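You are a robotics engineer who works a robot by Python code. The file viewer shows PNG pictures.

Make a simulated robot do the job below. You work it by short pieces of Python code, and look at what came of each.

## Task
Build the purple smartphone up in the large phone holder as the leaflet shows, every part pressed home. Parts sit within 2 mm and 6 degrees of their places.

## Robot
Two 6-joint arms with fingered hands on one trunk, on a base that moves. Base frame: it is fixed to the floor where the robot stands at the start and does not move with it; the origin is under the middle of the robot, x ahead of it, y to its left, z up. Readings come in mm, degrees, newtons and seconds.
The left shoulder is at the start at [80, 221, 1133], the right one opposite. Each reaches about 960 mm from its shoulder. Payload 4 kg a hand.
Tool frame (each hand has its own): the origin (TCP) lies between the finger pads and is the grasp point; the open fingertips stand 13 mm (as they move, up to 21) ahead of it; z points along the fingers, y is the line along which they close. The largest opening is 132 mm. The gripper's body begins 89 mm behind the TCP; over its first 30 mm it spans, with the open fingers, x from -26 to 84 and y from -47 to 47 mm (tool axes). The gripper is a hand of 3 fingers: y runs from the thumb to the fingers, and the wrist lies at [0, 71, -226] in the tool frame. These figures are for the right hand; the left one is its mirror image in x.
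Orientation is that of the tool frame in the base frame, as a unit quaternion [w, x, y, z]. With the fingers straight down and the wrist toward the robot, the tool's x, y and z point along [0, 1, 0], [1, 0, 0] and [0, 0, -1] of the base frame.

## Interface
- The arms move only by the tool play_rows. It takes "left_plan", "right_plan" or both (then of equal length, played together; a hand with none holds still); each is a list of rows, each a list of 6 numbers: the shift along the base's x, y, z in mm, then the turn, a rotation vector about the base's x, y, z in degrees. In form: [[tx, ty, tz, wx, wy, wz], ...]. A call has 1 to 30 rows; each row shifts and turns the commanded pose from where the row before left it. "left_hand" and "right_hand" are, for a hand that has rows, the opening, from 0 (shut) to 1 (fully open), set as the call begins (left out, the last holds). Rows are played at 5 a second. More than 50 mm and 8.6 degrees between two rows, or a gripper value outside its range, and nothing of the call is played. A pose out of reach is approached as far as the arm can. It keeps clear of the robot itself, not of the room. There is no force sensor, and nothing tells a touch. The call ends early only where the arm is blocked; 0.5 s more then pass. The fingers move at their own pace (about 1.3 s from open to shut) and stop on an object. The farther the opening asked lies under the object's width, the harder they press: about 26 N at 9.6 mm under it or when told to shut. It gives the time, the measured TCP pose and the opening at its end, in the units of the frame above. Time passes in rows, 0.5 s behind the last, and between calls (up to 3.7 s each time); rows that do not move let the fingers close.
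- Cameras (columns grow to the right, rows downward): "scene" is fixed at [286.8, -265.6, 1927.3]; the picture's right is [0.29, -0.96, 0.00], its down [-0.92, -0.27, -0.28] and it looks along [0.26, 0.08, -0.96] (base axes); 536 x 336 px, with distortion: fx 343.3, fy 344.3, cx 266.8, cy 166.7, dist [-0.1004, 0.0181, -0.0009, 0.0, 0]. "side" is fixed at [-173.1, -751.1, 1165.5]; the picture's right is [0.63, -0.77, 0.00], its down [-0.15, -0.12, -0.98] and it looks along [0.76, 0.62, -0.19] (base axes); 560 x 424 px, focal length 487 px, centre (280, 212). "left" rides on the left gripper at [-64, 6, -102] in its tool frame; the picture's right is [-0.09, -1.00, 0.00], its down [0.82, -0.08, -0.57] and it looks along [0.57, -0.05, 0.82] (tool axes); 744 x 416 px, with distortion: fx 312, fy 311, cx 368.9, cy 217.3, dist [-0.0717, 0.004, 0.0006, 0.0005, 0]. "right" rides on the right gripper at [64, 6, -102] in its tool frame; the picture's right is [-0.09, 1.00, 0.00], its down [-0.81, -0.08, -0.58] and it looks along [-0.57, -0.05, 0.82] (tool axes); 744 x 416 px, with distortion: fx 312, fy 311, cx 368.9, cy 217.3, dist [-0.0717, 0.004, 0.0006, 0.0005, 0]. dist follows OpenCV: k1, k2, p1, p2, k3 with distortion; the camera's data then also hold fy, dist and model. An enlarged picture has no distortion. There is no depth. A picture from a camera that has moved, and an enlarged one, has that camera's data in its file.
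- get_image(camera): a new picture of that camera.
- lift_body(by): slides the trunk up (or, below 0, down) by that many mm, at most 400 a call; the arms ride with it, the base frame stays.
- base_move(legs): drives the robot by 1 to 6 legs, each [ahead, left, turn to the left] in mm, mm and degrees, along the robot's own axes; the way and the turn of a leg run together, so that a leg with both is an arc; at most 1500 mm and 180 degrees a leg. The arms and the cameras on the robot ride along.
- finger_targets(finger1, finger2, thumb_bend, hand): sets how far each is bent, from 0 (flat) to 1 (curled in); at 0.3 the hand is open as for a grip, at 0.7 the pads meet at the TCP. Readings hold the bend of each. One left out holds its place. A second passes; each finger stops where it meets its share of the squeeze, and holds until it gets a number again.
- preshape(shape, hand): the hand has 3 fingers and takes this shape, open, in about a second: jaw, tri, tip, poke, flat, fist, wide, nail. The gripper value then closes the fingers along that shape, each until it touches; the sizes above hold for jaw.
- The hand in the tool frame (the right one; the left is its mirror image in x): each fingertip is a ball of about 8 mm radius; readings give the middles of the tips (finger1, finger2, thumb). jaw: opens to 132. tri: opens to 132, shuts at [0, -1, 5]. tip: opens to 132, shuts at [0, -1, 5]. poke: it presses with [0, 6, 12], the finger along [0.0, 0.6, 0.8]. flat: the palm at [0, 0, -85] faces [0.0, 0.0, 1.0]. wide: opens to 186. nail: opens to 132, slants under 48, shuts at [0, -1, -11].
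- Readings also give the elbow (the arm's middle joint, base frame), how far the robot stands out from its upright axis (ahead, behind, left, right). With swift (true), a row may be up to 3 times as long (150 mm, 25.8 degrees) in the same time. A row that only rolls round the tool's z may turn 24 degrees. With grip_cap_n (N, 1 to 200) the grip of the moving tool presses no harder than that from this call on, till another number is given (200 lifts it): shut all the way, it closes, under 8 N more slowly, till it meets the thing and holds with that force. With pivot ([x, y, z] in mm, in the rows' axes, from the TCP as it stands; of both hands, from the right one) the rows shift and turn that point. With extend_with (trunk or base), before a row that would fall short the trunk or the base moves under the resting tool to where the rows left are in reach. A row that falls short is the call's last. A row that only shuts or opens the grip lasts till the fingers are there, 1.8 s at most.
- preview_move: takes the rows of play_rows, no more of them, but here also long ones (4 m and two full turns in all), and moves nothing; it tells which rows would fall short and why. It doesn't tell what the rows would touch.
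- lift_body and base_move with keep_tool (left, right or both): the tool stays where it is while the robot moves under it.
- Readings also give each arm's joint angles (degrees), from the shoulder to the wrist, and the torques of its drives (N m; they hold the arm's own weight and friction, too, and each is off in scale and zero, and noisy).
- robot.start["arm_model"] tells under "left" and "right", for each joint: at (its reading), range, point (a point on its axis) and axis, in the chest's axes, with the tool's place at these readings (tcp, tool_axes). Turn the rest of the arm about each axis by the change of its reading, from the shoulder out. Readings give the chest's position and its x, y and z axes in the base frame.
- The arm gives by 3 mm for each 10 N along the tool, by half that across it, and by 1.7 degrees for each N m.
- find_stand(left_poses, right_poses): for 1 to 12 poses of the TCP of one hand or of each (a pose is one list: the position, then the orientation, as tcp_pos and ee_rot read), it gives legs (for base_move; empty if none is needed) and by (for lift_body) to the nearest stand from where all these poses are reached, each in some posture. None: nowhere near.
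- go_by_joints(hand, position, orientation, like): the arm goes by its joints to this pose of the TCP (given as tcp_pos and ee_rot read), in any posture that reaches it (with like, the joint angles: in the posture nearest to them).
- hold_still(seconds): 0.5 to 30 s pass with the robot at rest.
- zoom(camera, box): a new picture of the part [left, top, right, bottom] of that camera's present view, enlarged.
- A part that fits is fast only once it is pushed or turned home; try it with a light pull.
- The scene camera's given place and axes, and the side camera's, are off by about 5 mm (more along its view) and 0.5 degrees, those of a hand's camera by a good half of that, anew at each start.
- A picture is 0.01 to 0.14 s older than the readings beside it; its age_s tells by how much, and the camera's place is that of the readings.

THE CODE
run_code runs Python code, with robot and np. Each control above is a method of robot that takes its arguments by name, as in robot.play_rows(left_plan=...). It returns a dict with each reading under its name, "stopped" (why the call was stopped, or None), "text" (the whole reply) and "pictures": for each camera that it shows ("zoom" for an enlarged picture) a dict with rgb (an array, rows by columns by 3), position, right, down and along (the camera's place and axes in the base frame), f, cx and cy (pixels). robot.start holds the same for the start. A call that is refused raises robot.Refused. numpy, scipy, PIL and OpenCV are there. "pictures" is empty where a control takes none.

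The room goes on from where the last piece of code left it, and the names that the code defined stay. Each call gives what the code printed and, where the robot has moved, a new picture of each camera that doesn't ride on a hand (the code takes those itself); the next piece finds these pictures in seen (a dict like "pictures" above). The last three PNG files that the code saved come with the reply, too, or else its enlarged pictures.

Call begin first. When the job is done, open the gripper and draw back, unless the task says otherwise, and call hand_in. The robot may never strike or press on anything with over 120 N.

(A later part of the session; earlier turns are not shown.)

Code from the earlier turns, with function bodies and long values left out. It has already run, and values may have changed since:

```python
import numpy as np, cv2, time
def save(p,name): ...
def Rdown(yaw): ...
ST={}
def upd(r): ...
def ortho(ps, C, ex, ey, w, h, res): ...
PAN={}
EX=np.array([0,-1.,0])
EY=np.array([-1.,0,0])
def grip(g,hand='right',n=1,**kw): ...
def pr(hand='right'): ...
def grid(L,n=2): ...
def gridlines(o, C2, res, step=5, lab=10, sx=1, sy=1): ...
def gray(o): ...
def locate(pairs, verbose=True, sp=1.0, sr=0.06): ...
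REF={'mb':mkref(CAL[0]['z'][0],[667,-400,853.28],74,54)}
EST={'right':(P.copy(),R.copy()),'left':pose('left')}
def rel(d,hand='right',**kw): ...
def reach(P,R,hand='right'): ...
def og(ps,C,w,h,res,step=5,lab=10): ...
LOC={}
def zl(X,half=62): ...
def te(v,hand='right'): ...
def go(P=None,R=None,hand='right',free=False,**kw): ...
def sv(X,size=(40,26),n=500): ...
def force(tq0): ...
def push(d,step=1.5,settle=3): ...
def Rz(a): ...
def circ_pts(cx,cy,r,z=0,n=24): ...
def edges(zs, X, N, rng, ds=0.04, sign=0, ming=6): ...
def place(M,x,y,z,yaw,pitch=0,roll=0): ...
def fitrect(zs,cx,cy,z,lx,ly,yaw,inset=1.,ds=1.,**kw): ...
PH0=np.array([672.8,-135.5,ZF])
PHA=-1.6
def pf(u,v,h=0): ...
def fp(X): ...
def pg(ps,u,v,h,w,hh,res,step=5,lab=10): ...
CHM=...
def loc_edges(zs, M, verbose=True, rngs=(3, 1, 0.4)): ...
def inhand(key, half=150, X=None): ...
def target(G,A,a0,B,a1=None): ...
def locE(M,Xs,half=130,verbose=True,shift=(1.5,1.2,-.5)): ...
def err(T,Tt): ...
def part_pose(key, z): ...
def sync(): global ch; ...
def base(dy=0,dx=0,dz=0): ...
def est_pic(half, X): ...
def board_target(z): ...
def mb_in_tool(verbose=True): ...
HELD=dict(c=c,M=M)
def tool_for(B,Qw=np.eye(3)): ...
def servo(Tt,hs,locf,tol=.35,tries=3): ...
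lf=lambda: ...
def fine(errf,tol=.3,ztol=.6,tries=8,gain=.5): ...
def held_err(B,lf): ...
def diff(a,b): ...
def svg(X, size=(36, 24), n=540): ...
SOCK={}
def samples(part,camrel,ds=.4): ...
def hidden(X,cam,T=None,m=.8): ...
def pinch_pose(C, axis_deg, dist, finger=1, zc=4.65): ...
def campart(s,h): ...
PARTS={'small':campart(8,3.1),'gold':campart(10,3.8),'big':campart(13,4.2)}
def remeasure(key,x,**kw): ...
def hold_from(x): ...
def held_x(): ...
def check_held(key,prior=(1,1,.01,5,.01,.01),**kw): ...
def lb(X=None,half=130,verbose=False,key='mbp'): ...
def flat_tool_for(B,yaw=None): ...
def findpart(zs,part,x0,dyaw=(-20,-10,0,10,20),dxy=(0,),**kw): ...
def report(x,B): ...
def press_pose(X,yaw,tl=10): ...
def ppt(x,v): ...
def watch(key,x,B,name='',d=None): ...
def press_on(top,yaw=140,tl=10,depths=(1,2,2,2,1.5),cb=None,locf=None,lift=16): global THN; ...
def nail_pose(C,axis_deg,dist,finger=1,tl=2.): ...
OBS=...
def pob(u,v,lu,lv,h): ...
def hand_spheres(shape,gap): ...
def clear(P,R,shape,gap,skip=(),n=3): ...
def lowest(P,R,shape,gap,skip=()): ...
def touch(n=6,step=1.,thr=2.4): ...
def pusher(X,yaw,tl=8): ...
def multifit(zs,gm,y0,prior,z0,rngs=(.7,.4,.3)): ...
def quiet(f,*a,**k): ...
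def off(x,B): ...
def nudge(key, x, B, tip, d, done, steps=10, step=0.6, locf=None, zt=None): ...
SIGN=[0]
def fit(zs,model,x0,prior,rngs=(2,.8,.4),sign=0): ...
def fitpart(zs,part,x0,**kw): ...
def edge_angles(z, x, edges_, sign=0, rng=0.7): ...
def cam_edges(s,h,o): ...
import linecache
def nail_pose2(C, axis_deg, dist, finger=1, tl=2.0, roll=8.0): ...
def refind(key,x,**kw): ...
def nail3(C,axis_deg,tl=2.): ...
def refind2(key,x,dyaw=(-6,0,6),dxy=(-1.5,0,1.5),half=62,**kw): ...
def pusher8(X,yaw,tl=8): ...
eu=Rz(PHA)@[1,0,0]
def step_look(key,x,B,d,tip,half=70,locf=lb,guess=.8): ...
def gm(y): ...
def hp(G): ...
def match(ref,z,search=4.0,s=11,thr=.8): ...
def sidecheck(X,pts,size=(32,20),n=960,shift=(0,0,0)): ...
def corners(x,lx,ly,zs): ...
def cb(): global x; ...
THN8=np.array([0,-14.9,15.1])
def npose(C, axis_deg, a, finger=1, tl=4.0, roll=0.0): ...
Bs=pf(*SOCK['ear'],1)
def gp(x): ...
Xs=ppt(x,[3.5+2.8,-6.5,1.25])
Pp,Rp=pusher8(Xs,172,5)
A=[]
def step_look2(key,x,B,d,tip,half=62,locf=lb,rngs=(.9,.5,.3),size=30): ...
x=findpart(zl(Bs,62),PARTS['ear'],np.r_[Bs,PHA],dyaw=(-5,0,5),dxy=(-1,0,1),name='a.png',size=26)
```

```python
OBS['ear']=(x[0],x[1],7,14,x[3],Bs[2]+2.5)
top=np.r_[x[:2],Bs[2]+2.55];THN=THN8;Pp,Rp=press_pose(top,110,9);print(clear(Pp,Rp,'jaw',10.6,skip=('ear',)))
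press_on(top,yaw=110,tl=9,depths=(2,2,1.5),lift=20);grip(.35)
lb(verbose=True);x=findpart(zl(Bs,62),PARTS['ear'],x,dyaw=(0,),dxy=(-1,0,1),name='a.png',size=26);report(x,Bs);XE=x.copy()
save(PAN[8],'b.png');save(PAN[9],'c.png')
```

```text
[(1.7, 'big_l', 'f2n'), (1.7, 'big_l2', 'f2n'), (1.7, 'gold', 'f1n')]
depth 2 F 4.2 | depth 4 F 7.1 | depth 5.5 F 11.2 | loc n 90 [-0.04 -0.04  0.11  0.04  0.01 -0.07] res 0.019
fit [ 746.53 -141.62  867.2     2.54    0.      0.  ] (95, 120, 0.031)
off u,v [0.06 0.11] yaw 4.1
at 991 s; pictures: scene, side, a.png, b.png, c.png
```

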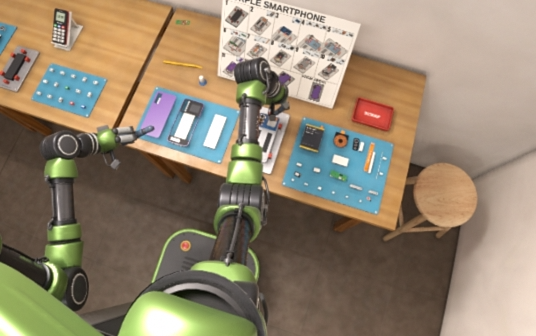

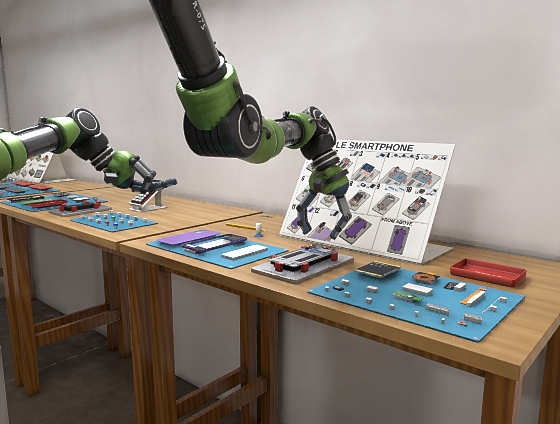

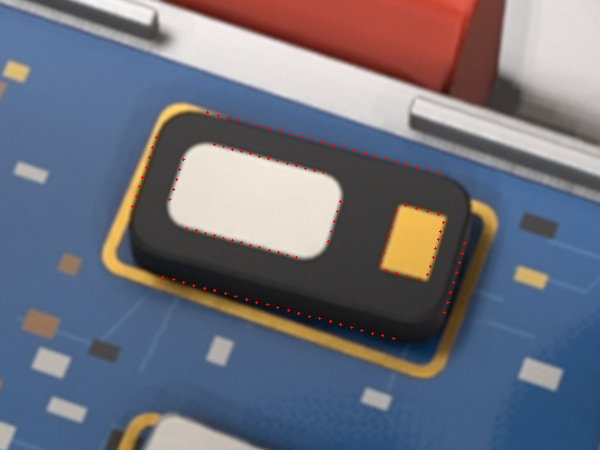

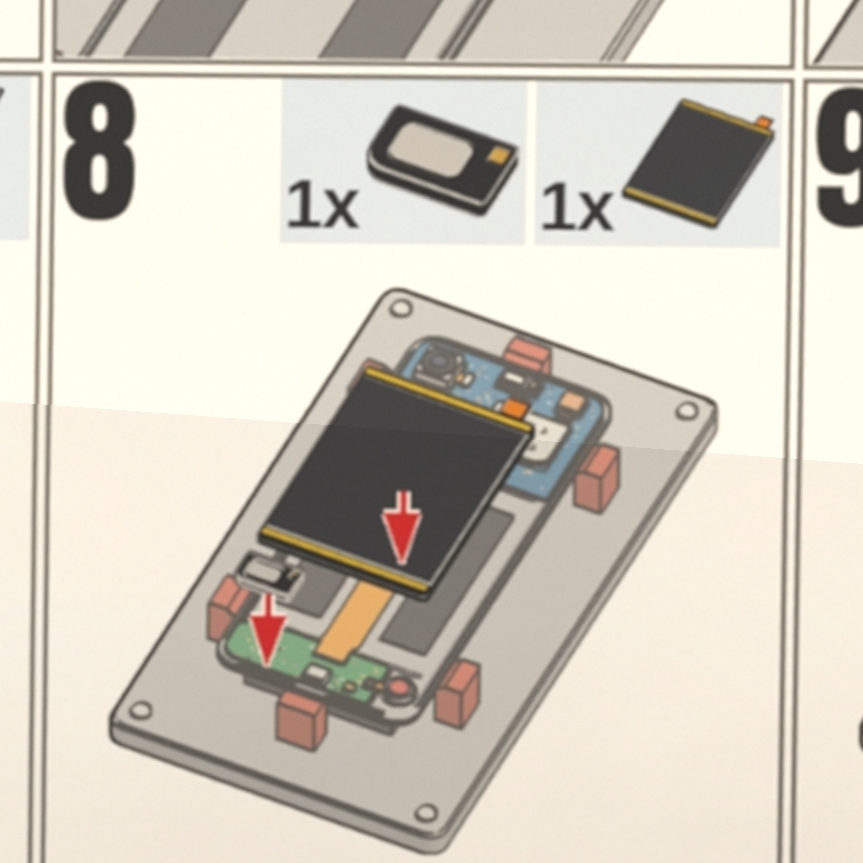

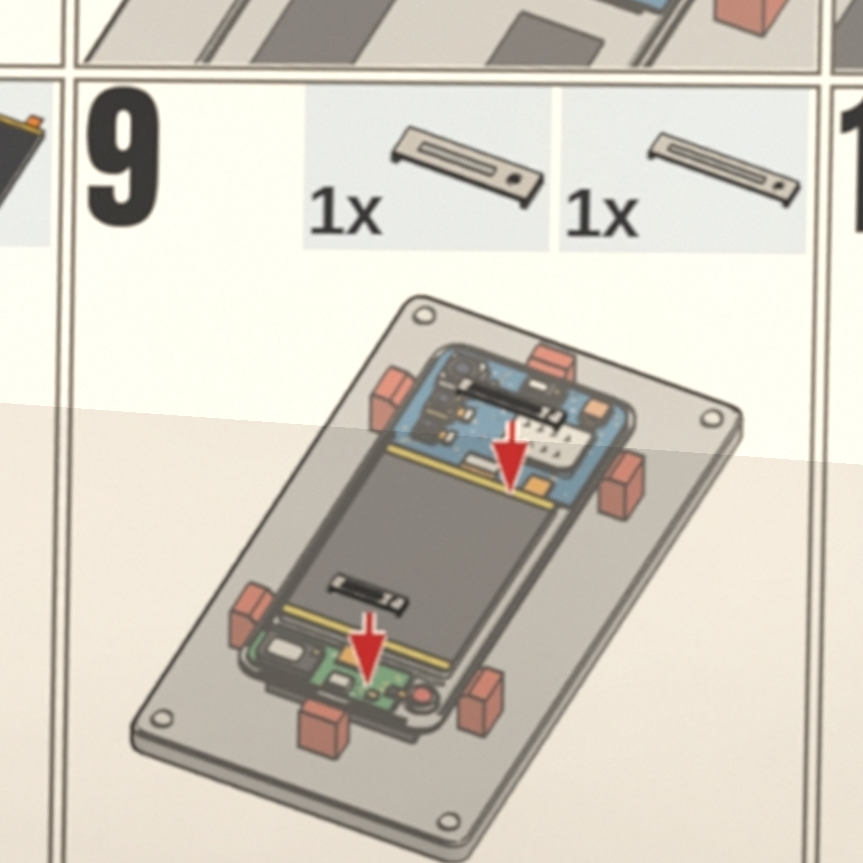

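```python
STRIPS=place(np.array([m for m in CHM if m[0]<21]),*PH0,PHA)
STRIPBOT=place(np.array([m for m in CHM if m[0]<-20]),*PH0,PHA)
go(pf(-66,0,40),Rdown(88.4),step=20,right_hand=.8)
locE(STRIPBOT,[pf(-55,0,0)],half=150)
zs=[zl(pf(-68,v,0),85) for v in (18,-18)]
save(pg(zs,-66,0,0,84,42,.07),'a.png');save(sv(pf(-68,-15,0),(56,30),1000),'b.png');ZLOW=zs
go([640,-300,915],Rdown(90));go([617,-407,895],Rdown(84))
z=est_pic(130,[617,-407,853]);save(og([z],[617,-407,853.3],76,42,.07),'c.png')
```

```text
loc_edges [-0.67  0.95 -0.21  0.    0.    0.02] (70, 70, 0.023)
at 996 s; pictures: scene, side, a.png, b.png, c.png
```

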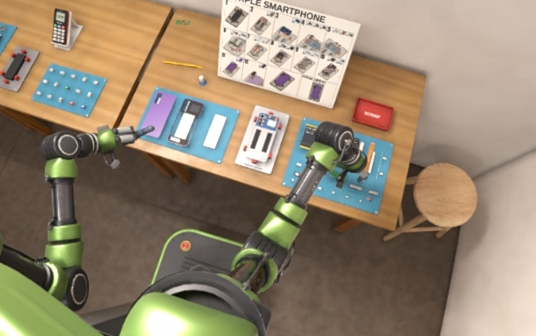

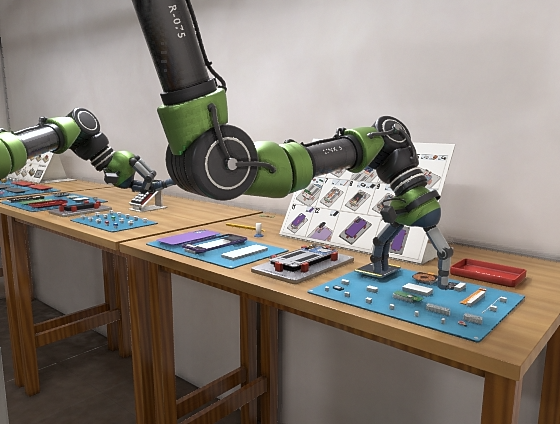

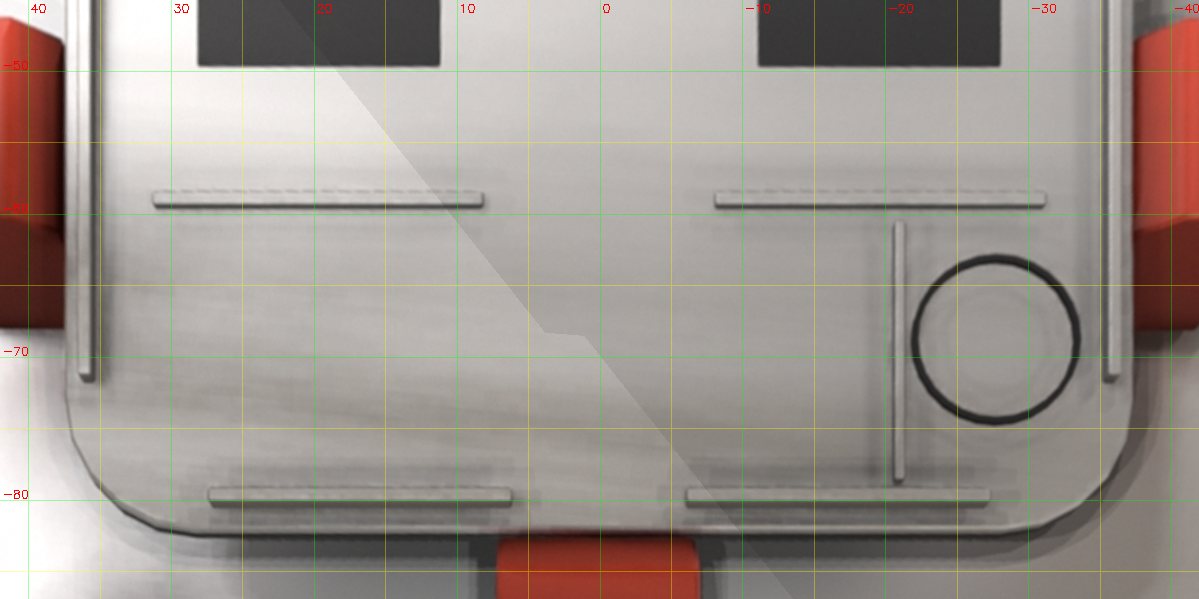

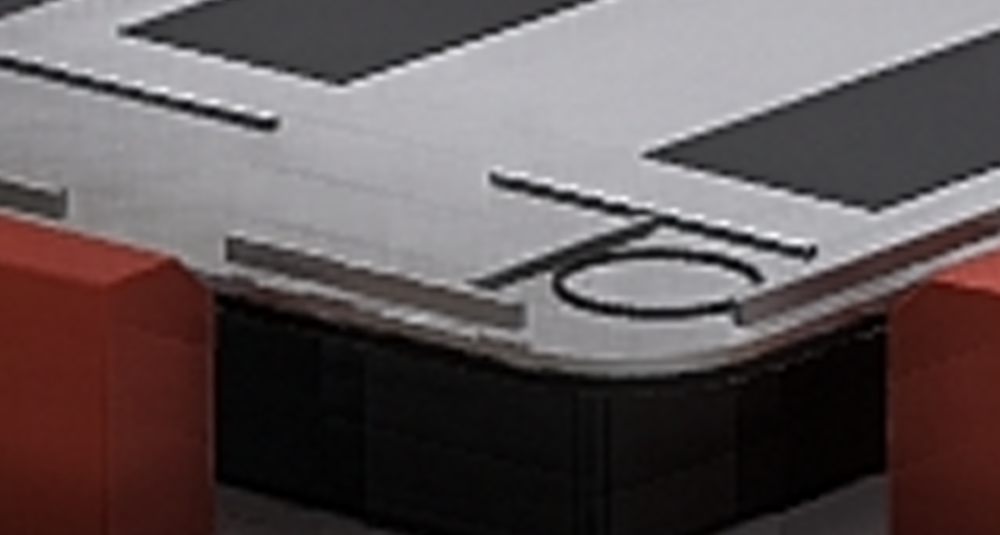

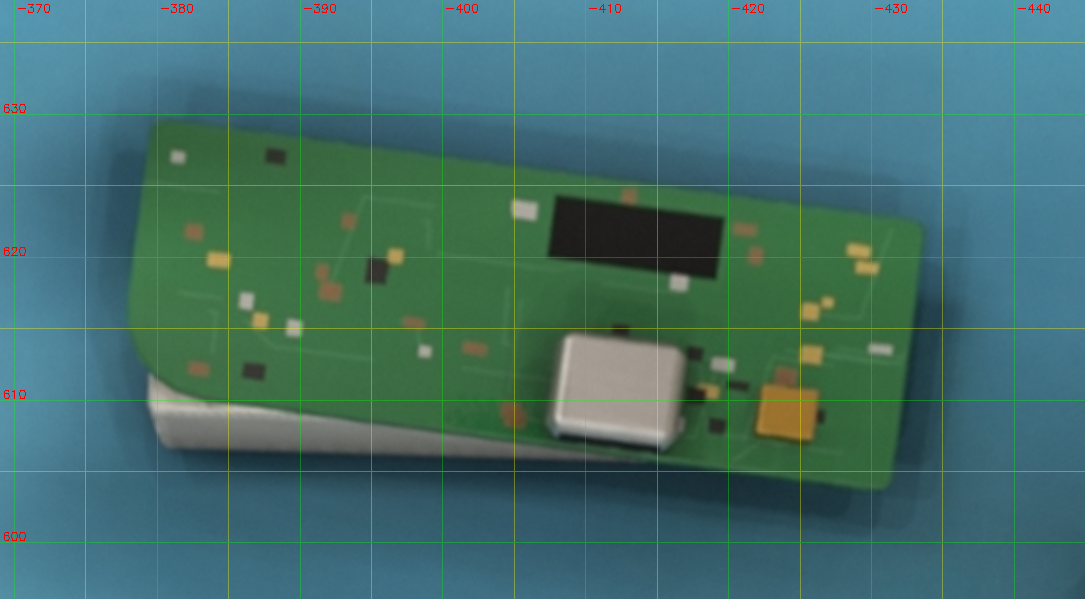

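```python
zg=z
SIGN[0]=0
y=fitrect([zg],616.8,-406,853.3,19,54.3,-7.6,inset=6,ds=1.);print(y)
yy=y[0] if isinstance(y,tuple) else y
xs=np.r_[yy[:2],852.3,yy[2],0,0]
o=gridlines(ortho([zg],np.r_[xs[:2],853.3],Rz(xs[3])@EX,Rz(xs[3])@EY,60,26,.05),(0,0),.05,5,5,-1,-1);save(o,'a.png')
save(sv([617,-407,852],(64,24),1100),'b.png')
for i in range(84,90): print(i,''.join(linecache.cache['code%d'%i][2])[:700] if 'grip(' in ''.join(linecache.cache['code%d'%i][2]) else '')
```

```text
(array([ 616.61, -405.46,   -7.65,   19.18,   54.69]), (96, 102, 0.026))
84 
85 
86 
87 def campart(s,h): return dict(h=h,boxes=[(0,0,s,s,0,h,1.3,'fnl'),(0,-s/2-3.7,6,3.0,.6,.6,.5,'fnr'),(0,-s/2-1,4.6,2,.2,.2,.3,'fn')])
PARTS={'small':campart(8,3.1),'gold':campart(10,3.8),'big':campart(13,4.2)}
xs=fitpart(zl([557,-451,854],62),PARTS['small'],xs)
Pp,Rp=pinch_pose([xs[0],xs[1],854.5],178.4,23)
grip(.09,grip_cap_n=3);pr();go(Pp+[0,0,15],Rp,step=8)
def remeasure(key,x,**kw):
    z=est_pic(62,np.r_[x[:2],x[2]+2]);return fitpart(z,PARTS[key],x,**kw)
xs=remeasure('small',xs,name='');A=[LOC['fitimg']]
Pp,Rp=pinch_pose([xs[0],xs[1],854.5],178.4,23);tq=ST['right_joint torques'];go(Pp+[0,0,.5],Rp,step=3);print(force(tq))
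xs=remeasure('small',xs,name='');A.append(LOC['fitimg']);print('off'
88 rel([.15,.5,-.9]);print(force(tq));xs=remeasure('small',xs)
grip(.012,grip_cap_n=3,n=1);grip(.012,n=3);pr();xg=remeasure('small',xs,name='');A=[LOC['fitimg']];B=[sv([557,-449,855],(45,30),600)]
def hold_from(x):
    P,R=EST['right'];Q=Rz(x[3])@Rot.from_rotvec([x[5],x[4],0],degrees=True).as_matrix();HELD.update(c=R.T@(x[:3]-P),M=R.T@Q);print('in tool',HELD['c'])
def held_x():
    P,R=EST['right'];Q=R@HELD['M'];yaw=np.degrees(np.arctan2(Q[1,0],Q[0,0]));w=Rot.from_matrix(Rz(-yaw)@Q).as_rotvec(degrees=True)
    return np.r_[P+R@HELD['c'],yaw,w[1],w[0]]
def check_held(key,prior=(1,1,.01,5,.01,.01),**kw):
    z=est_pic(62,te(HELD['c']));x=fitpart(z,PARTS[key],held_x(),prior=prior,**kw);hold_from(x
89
at 996 s; pictures: a.png, b.png
```

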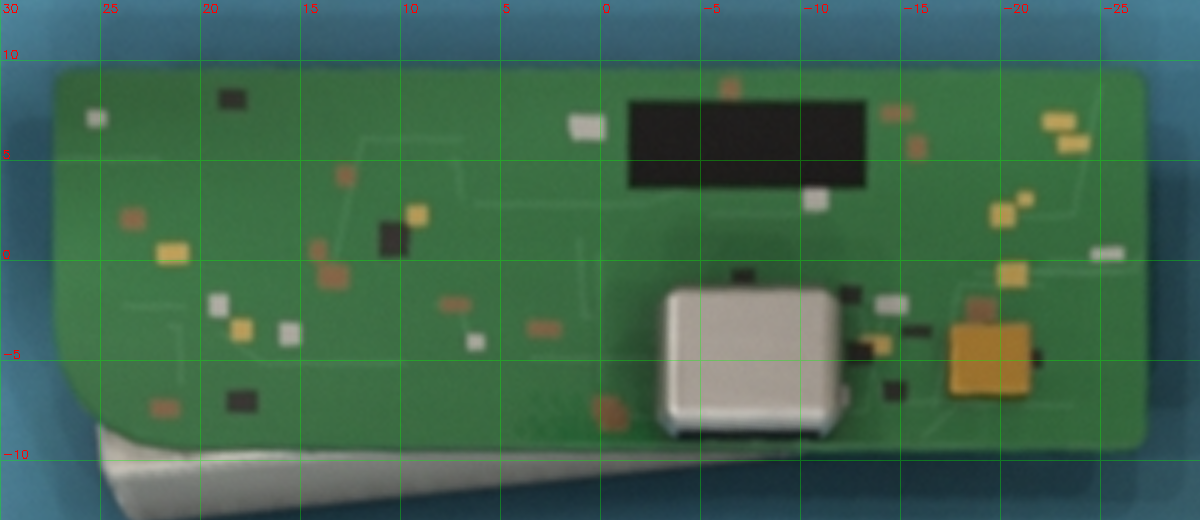

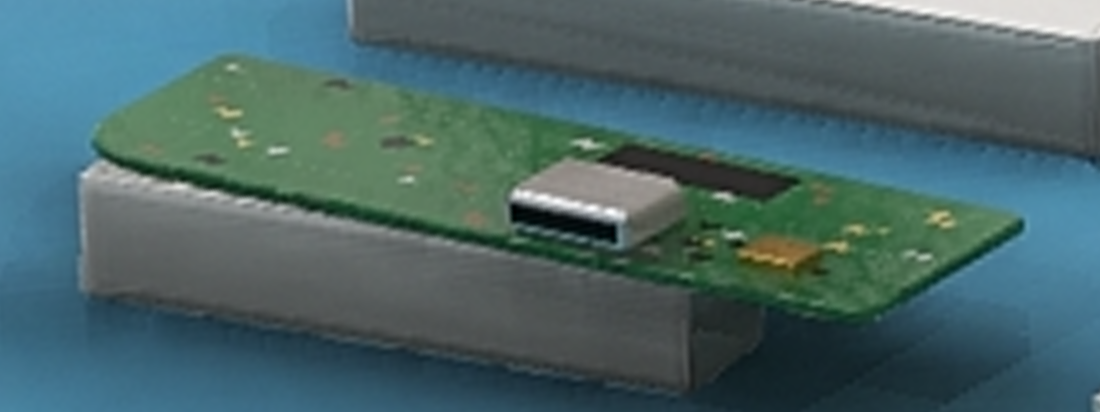

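```python
PARTS['gb']=dict(h=1.,boxes=[(0,0,19.1,54.6,1,1,6,'fn'),(2,0,15,54.6,1,1,1.5,'lr'),(5.8,-7.35,4.3,11.9,1.05,1.05,.4,'fnlr')])
SOCK['gb']=np.array([-69.5,7.3])
Q=Rz(xs[3]-PHA);G=gray(ortho([zg],np.r_[xs[:2],853.3],Q@EX,Q@EY,58,24,.12));m=np.zeros(G.shape,np.uint8)
def gpx(u,v): d=Rz(PHA)@[u,v,0];return [G.shape[1]/2+d@EX/.12,G.shape[0]/2+d@EY/.12]
cv2.fillPoly(m,[np.int32([gpx(8.3,26),gpx(8.3,-26),gpx(-8.3,-26),gpx(-8.3,22),gpx(-4,26)])],255)
cv2.fillPoly(m,[np.int32([gpx(.5,-1.5),gpx(.5,-13.5),gpx(-10,-13.5),gpx(-10,-1.5)])],0);cv2.fillPoly(m,[np.int32([gpx(-2,-16.5),gpx(-2,-23),gpx(-8,-23),gpx(-8,-16.5)])],0)
REF['gbp']=dict(G=G,C=pf(*SOCK['gb'],1),w=58,h=24,res=.12,small=True,pts=cv2.goodFeaturesToTrack(G,90,.01,8,blockSize=7,mask=m)[:,0]);print(len(REF['gbp']['pts']))
xs=fitpart(zg,PARTS['gb'],xs,mask=False);OBS['gb']=(xs[0],xs[1],19,54.6,xs[3],853.3);OBS.pop('usb')
def gp(x): return pinch_pose([x[0]-.2,x[1],854.2],90+x[3],71.3,-1)
Pp,Rp=gp(xs);print(Pp,clear(Pp,Rp,'jaw',63,n=4))
grip(.48,grip_cap_n=3);go(Pp+[0,0,14],Rp,step=6);xs=refind2('gb',xs,dyaw=(0,),half=120)
Pp,Rp=gp(xs);go(Pp+[0,0,2.5],Rp,step=3);touch(thr=2.6,n=5);pr()
xs=refind2('gb',xs,dyaw=(0,),half=120,name='a.png',size=70);print('off',gp(xs)[0]-EST['right'][0]);save(sv([617,-407,852],(90,34),1100),'b.png')
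```

```text
62
fit [ 616.6  -405.45  852.3    -7.63   -0.      0.  ] (133, 136, 0.036)
[ 610.41 -405.66  858.85] [(3.7, 'brL', 'th'), (4.4, 'gb', 'th'), (10.1, 'p_shield', 'f2'), (25.0, 'p_big', 'f1')]
fit [ 617.83 -405.25  852.3    -7.08   -0.     -0.  ] (111, 136, 0.056)
[(860.4, 859.8, 0.2), (859.4, 858.8, 0.1), (858.4, 858.6, 4.2)]
[611.4, -407.1, 858.6] 63.2 jaw [0.51, 0.51, 0.51] [[12.7, 39.9, 4.5], [-11.5, 39.5, 5.0], [-0.4, -40.0, 4.4]]
fit [ 617.36 -404.86  852.3    -7.59   -0.      0.  ] (119, 136, 0.035)
off [-0.48  0.44  0.5 ]
at 1003 s; pictures: scene, side, a.png, b.png
```

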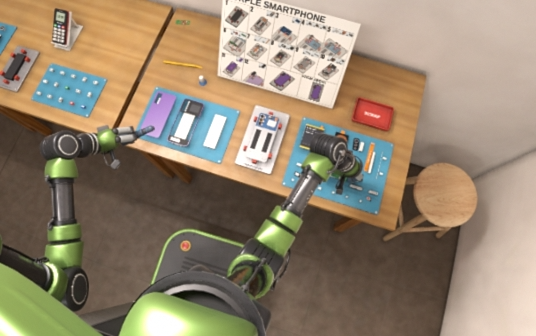

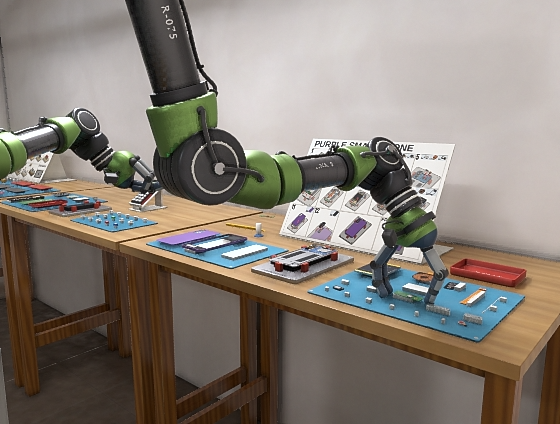

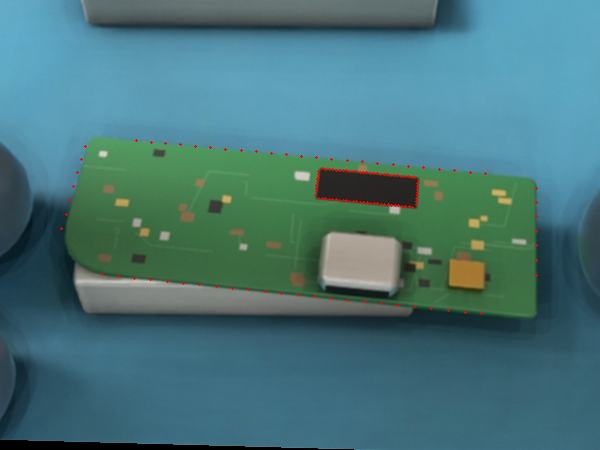

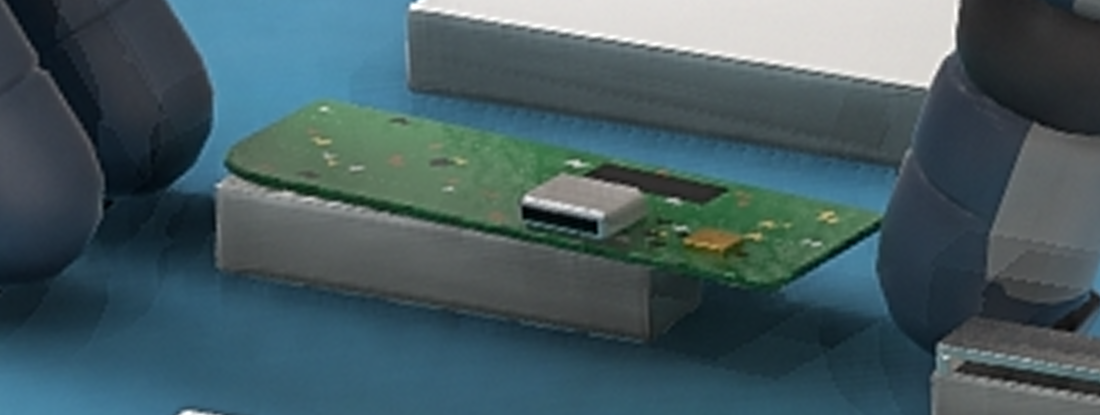

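```python
push([-.3,.3,.2]);grip(.37,grip_cap_n=3,n=1);grip(.37,n=2);pr();g0=ST['right_finger_gap']
xg=refind2('gb',xs,dyaw=(0,),half=120);hold_from(xg)
rel([0,0,8],step=4,settle=2);pr();x=quiet(fitpart,est_pic(120,te(HELD['c'])),PARTS['gb'],held_x(),prior=(1,1,1,3,10,3),name='a.png',size=70);print(x,held_x());hold_from(x)
Bs=pf(*SOCK['gb'],0);Pt,Rt_=flat_tool_for(Bs);print(lowest(Pt,Rt_,'jaw',54),lowest(Pt,Rt_,'jaw',62),reach(Pt+[0,0,12],Rt_)[0])
def lc(M=None,X=None,half=170): return locE(STRIPBOT if M is None else M,[pf(-48,0,0) if X is None else X],half=half,verbose=False)
if abs(ST['right_finger_gap']-g0)<1 and abs(x[4])<8:
    rel([0,0,30],step=15,settle=0);go(Pt+[0,0,19],Rt_,step=22);pr();locE(STRIPBOT,[pf(-48,0,0)],half=170)
    x=quiet(fitpart,est_pic(120,te(HELD['c'])),PARTS['gb'],held_x(),prior=(1,1,1,3,10,3),name='b.png',size=70);print(x,held_x());hold_from(x)
```

```text
[610.3, -406.8, 860.1] 49.5 jaw [0.55, 0.54, 0.56] [[12.8, 31.2, 4.3], [-12.2, 35.4, 5.4], [0.1, -32.7, 3.5]]
fit [ 617.56 -403.16  852.3    -7.91   -0.     -0.  ] (118, 127, 0.038)
in tool [-6.32  1.79  6.23]
[611.3, -405.9, 865.3] 49.3 jaw [0.55, 0.54, 0.56] [[12.8, 31.2, 4.3], [-11.9, 34.4, 5.1], [0.1, -32.7, 3.5]]
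[ 617.62 -403.39  859.77   -8.43    0.87   -0.15] [ 617.57 -403.17  860.31   -7.97   -0.08   -0.03]
in tool [-6.36  1.57  6.77]
(8.5, (0.2, 'floor', 'thn')) (10.25, (0.1, 'wallR', 'thn')) 10.909908428896031
[598.5, -129.5, 891.7] 49.0 jaw [0.55, 0.54, 0.56] [[12.8, 31.2, 4.3], [-11.9, 34.4, 5.1], [0.1, -32.7, 3.5]]
loc_edges [ 0.4   0.62 -0.45  0.   -0.    0.01] (47, 70, 0.032)
[ 604.39 -125.97  884.42   -2.05    0.85    0.03] [ 604.26 -125.81  884.71   -1.55   -0.02    0.1 ]
in tool [-6.45  1.39  7.06]
at 1012 s; pictures: scene, side, a.png, b.png
```

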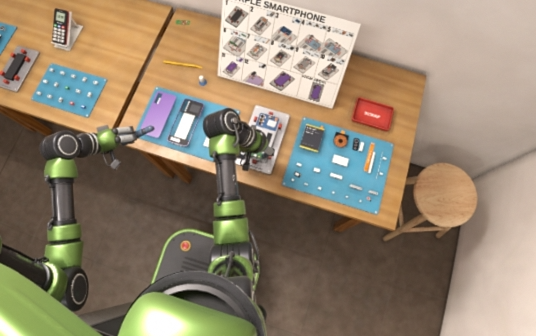

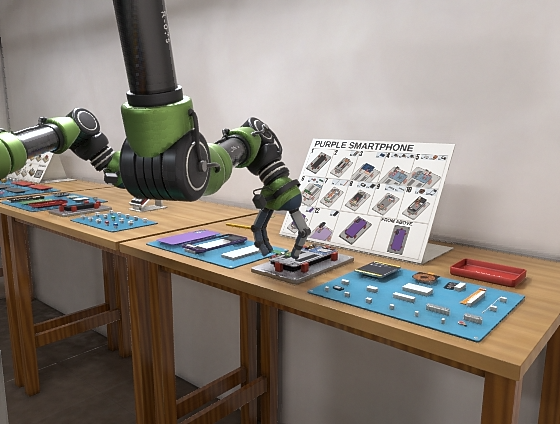

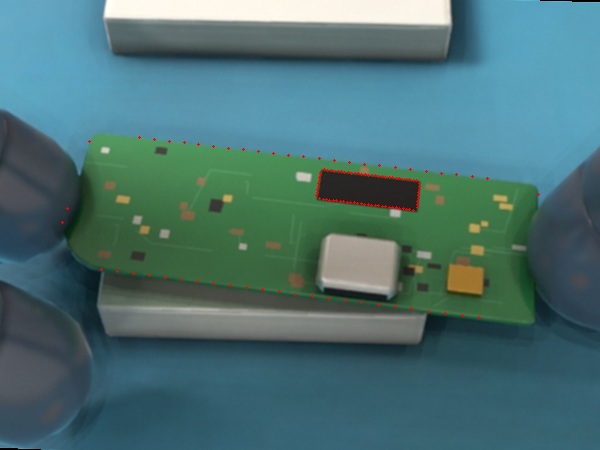

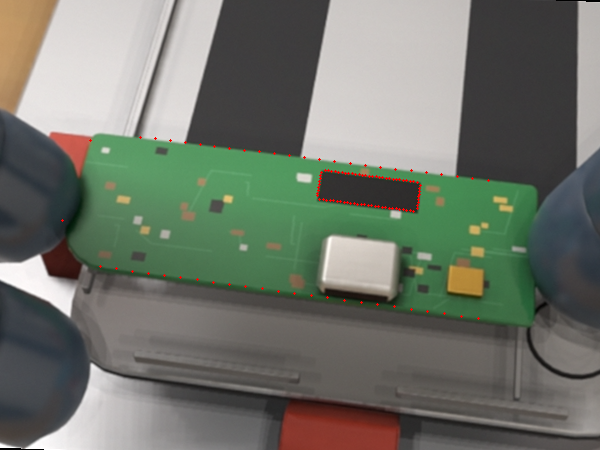

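```python
Pt,Rt_=flat_tool_for(Bs);go(Pt+[0,0,10.2],Rt_,step=4,settle=2)
ok=fine(lambda:held_err(Bs+[0,.3,9.8],lc),tol=.4,ztol=.7,gain=.6);pr()
x=quiet(fitpart,est_pic(120,te(HELD['c'])),PARTS['gb'],held_x(),prior=(1,1,1,3,10,3));print(off(x,Bs),x)
if ok and np.abs(off(x,Bs)[:2]).max()<.8:
    grip(.45,n=3);rel([0,0,16],step=4);grip(.6);lc();x=findpart(zl(Bs,120),PARTS['gb'],np.r_[Bs,PHA],dyaw=(0,),dxy=(-1.5,0,1.5),name='a.png',size=70);report(x,Bs)
save(sv(Bs+[0,0,2],(80,30),1100),'b.png')
```

```text
e [ 0.43  0.23 -0.5 ];  e [ 0.47  0.27 -0.04];  e [ 0.78 -0.68  0.56];  e [-0.45 -0.05  0.24];  e [-0.4  -0.1   0.16]; ok
[598.7, -129.1, 883.2] 49.0 jaw [0.55, 0.54, 0.56] [[12.8, 31.2, 4.3], [-11.9, 34.4, 5.1], [0.1, -32.7, 3.5]]
[ 0.38  0.4  -0.2 ] [ 603.92 -125.87  875.8    -1.8     0.09   -0.1 ]
fit [ 605.   -126.12  866.2    -0.26   -0.      0.  ] (67, 136, 0.062)
off u,v [1.47 0.19] yaw 1.3
at 1020 s; pictures: scene, side, a.png, b.png
```

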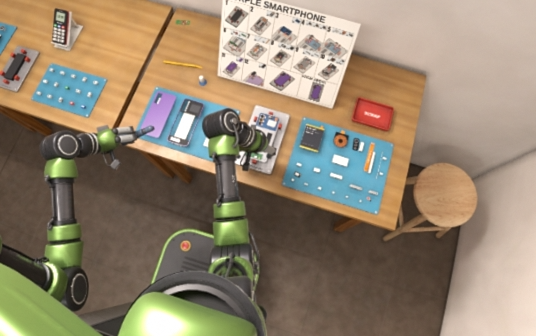

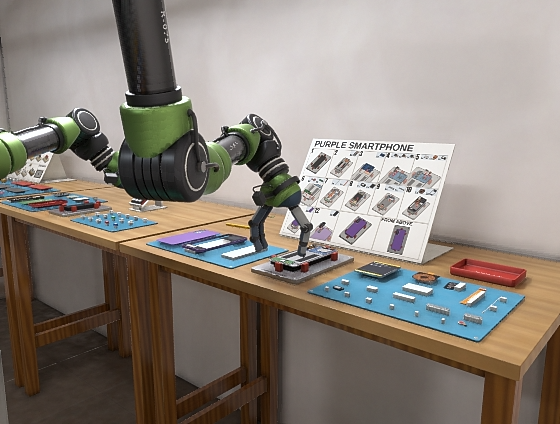

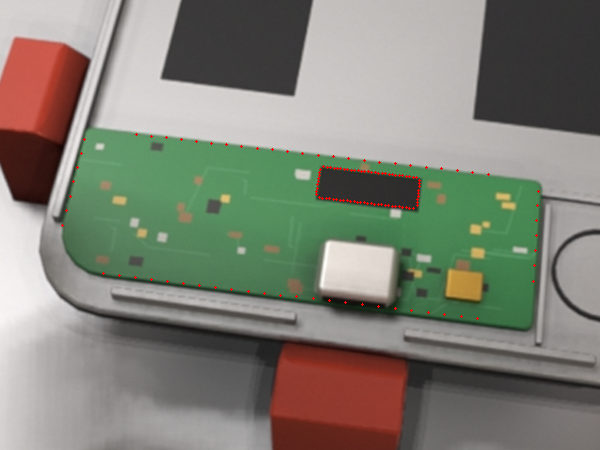

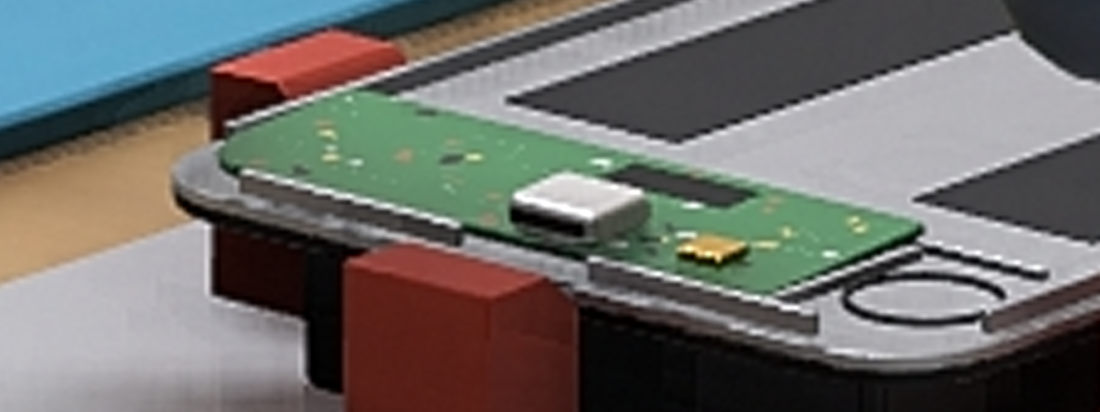

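```python
OBS['gb']=pob(-69,7.3,19,54.6,1.3);OBS['usb']=pob(-74.5,0,7.5,9,4.4)
def cbk(key,B,half=120,size=70,locf=None,dxy=(-1,0,1)):
    def f():
        global x
        keep=EST['right'];(locf or lc)();tip=te(THN8);x=quiet(findpart,zl(x[:3],half),PARTS[key],x,dyaw=(0,),dxy=dxy,name='',size=size);print(off(x,B),'tip',fp(tip)-fp(B));EST['right']=keep;A.append(LOC['fitimg'])
    return f
A=[];cb=cbk('gb',Bs)
top=pf(-68.5,11,1.4);THN=THN8;Pp,Rp=press_pose(top,110,9);print(clear(Pp,Rp,'jaw',10.6,skip=('gb',)),reach(Pp,Rp)[0])
go(Pp+[0,0,8],Rp,step=8,right_hand=.08);lc();go(Pp+[0,0,2],Rp,step=3);lc();e=top-te(THN);tq=ST['right_joint torques']
push(list(e*[.7,.7,1]),step=1);push([0,0,-.8]);print(force(tq));cb()
push(list(-eu*1.3+[0,0,-.3]),step=.5);print(force(tq));cb()
push([0,0,-1.5],step=.7);print(force(tq));cb()
save(grid(A,3),'a.png');save(sv(Bs+[0,0,2],(80,30),1100),'b.png')
```

```text
[(1.5, 'floor', 'thn'), (1.6, 'usb', 'th'), (3.9, 'cl3', 'f2n')] 17.032768370443563
0.35421898824349346
[0.64 0.06 1.28] tip [1.37 3.37 1.33]
4.6579598916003055
[ 0.62 -0.01  1.39] tip [0.81 3.58 1.33]
3.975729907284415
[-0.4   0.11  0.07] tip [0.01 3.18 0.62]
at 1028 s; pictures: scene, side, a.png, b.png
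```

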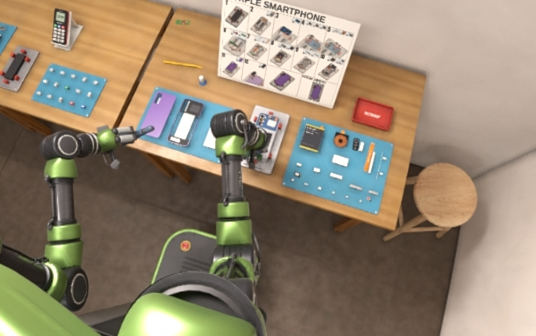

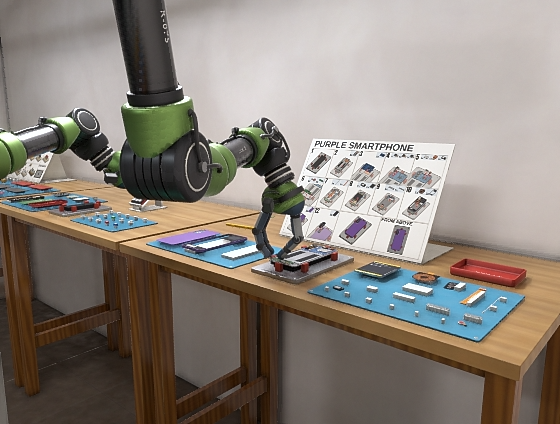

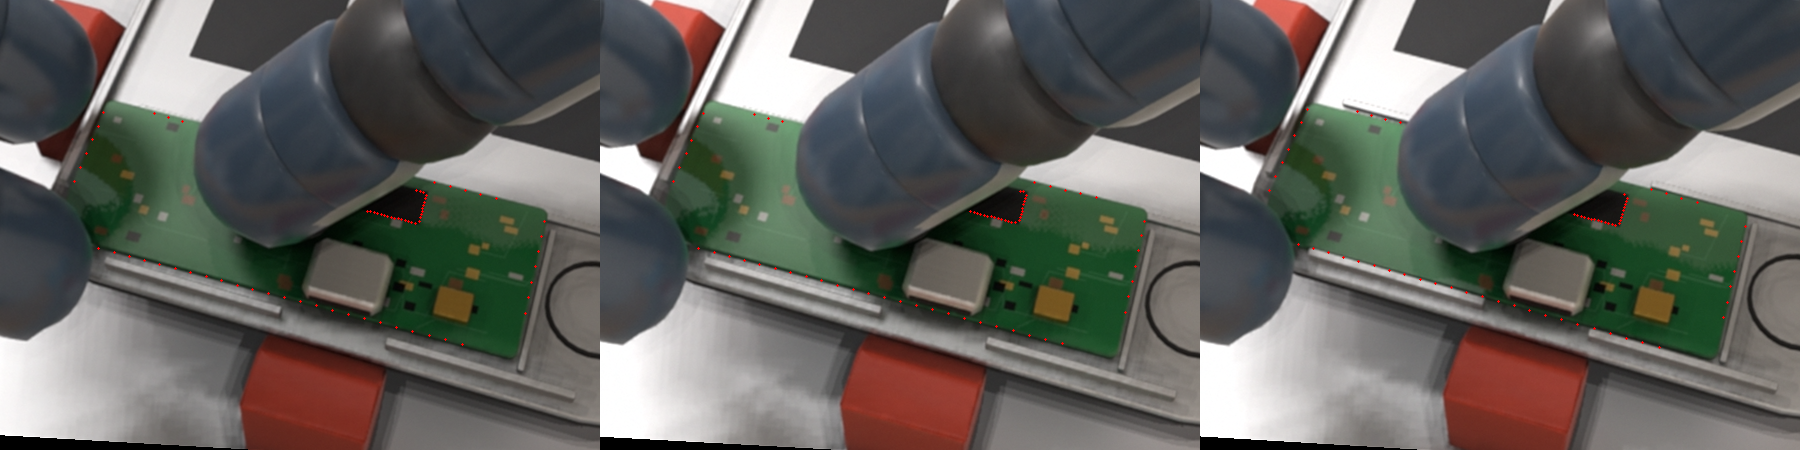

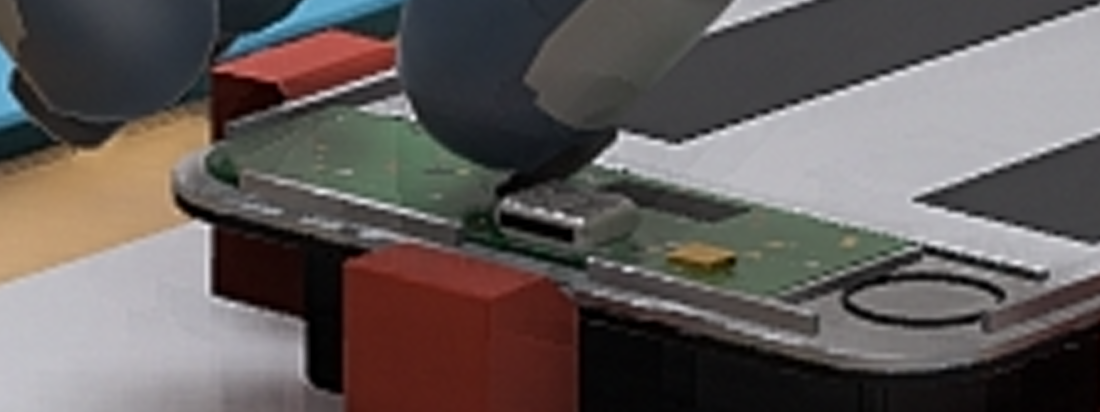

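```python
push([.3,0,0]);tot=0
for d in (2,2,1.5): push([0,0,-d],step=1);print(round(force(tq),1),end=' ')
push([0,0,10],step=2);rel([0,0,18],step=6);grip(.6)
locE(STRIPBOT,[pf(-48,0,0)],half=170);z=zl(Bs,120);x=findpart(z,PARTS['gb'],np.r_[Bs,PHA],dyaw=(0,),name='a.png',size=70);report(x,Bs);XGB=x.copy()
REF['gbp']['C']=x[:3]+[0,0,1];P,R=locate([(REF['gbp'],z)]);print(P-LOC['cam'][0])
ring=quiet(fitpart,zl(pf(-68.8,-27.8,0),62),dict(circles=[(0,0,6.0,0)],sign=1),np.r_[pf(-68.8,-27.8,0),0],name='b.png',mask=False);print(fp(ring[:3]))
```

```text
8.1 8.6 10.6 loc_edges [ 0.43  0.51 -0.37  0.01 -0.   -0.01] (49, 70, 0.025)
fit [ 603.15 -126.17  866.2    -1.15   -0.     -0.  ] (111, 136, 0.056)
off u,v [-0.38  0.08] yaw 0.4
loc n 61 [-0.16  0.83 -0.15  0.05 -0.01 -0.89] res 0.015
[-0.16  0.83 -0.15]
[-68.7  -27.76   0.  ]
at 1037 s; pictures: scene, side, a.png, b.png
```

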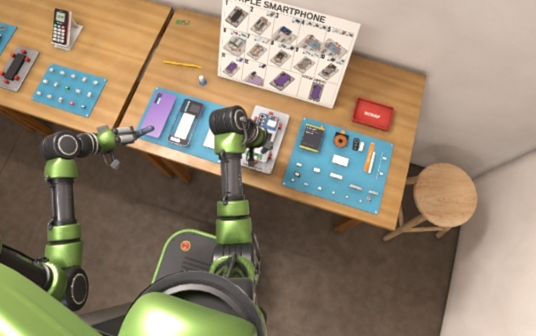

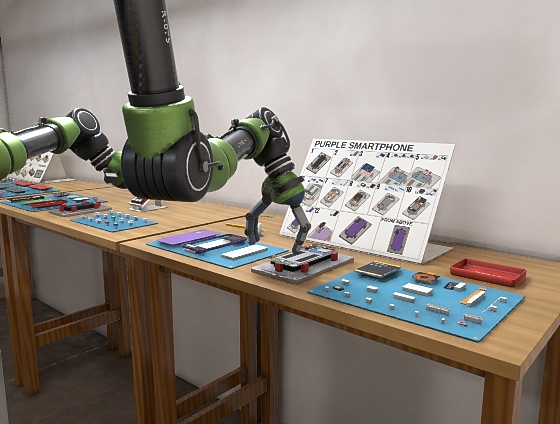

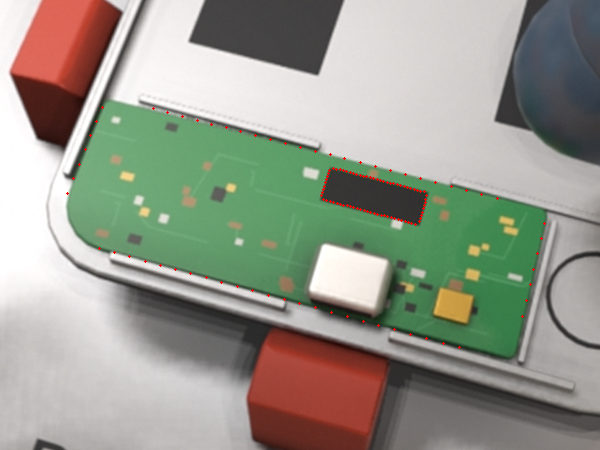

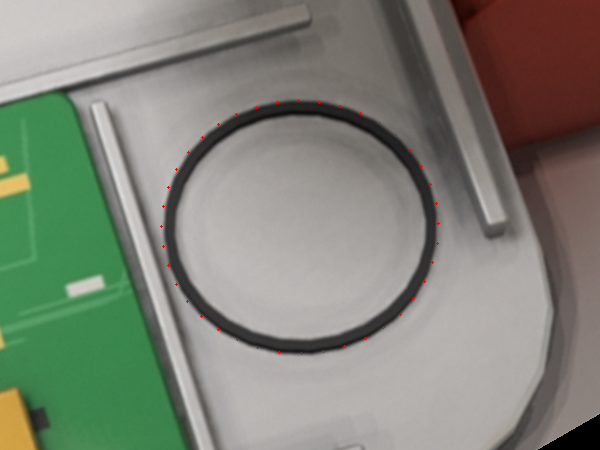

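```python
def press2(top,yaw=110,tl=8,hard=(3,4,3,1.5),soft=(2,2),locf=None,lift=16,cb=None):
    locf=locf or lb;Pp,Rp=press_pose(top,yaw,tl)
    go(Pp+[0,0,8],Rp,step=8,right_hand=.08);locf();go(Pp+[0,0,2],Rp,step=3);locf();e=top-te(THN8);tq=ST['right_joint torques']
    push(list(e*[.7,.7,1]),step=1)
    for ds in (hard,soft):
        if not ds: continue
        for d in ds: push([0,0,-d],step=1.5,settle=2);print(round(force(tq),1),end=' ')
        if cb: cb()
        push([0,0,sum(ds)+2.5],step=2,settle=2)
        if ds is hard and soft: push([0,0,-2.5],step=1.5,settle=0)
    print();locf();rel([0,0,lift],step=6)
THN=THN8
press2(pf(-69.5,10,1),locf=lc)
go(pf(-66,4,38),Rdown(92),step=15,right_hand=.8);locE(STRIPBOT,[pf(-48,0,0)],half=170);z=zl(Bs,120);x=findpart(z,PARTS['gb'],x,dyaw=(0,));report(x,Bs);XGB=x.copy()
C=x[:3]+[0,0,.95];G=gray(ortho([z],C,EX,EY,58,24,.12));r=REF['gbp'];REF['gbp']=dict(G=G,C=C,w=58,h=24,res=.12,small=True,pts=cv2.goodFeaturesToTrack(G,90,.01,8,blockSize=7,mask=m)[:,0])
def lg(X=None,half=130,verbose=False): return lb(X,half,verbose,'gbp')
lg(verbose=True);save(pg([z],-68,0,1,84,34,.07),'a.png')
go([600,-350,915],Rdown(90));upd(robot.preshape(shape='nail',hand='right'));grip(.4);go([576,-516,882],Rdown(88))
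z=est_pic(90,[572,-518,846]);save(og([z],[572,-518,847.3],50,40,.05),'b.png');save(sv([572,-518,846],(30,16),900),'c.png')
```

```text
2.2 9.4 14.2 22.0 1.9 5.0 
loc_edges [ 0.16  0.38  0.43 -0.   -0.    0.01] (69, 70, 0.035)
fit [ 603.14 -126.11  866.2    -1.38   -0.     -0.  ] (117, 136, 0.064)
off u,v [-0.39  0.14] yaw 0.2
loc n 63 [ 0.02  0.06  0.01 -0.02  0.    0.  ] res 0.012
at 1064 s; pictures: scene, side, a.png, b.png, c.png
```

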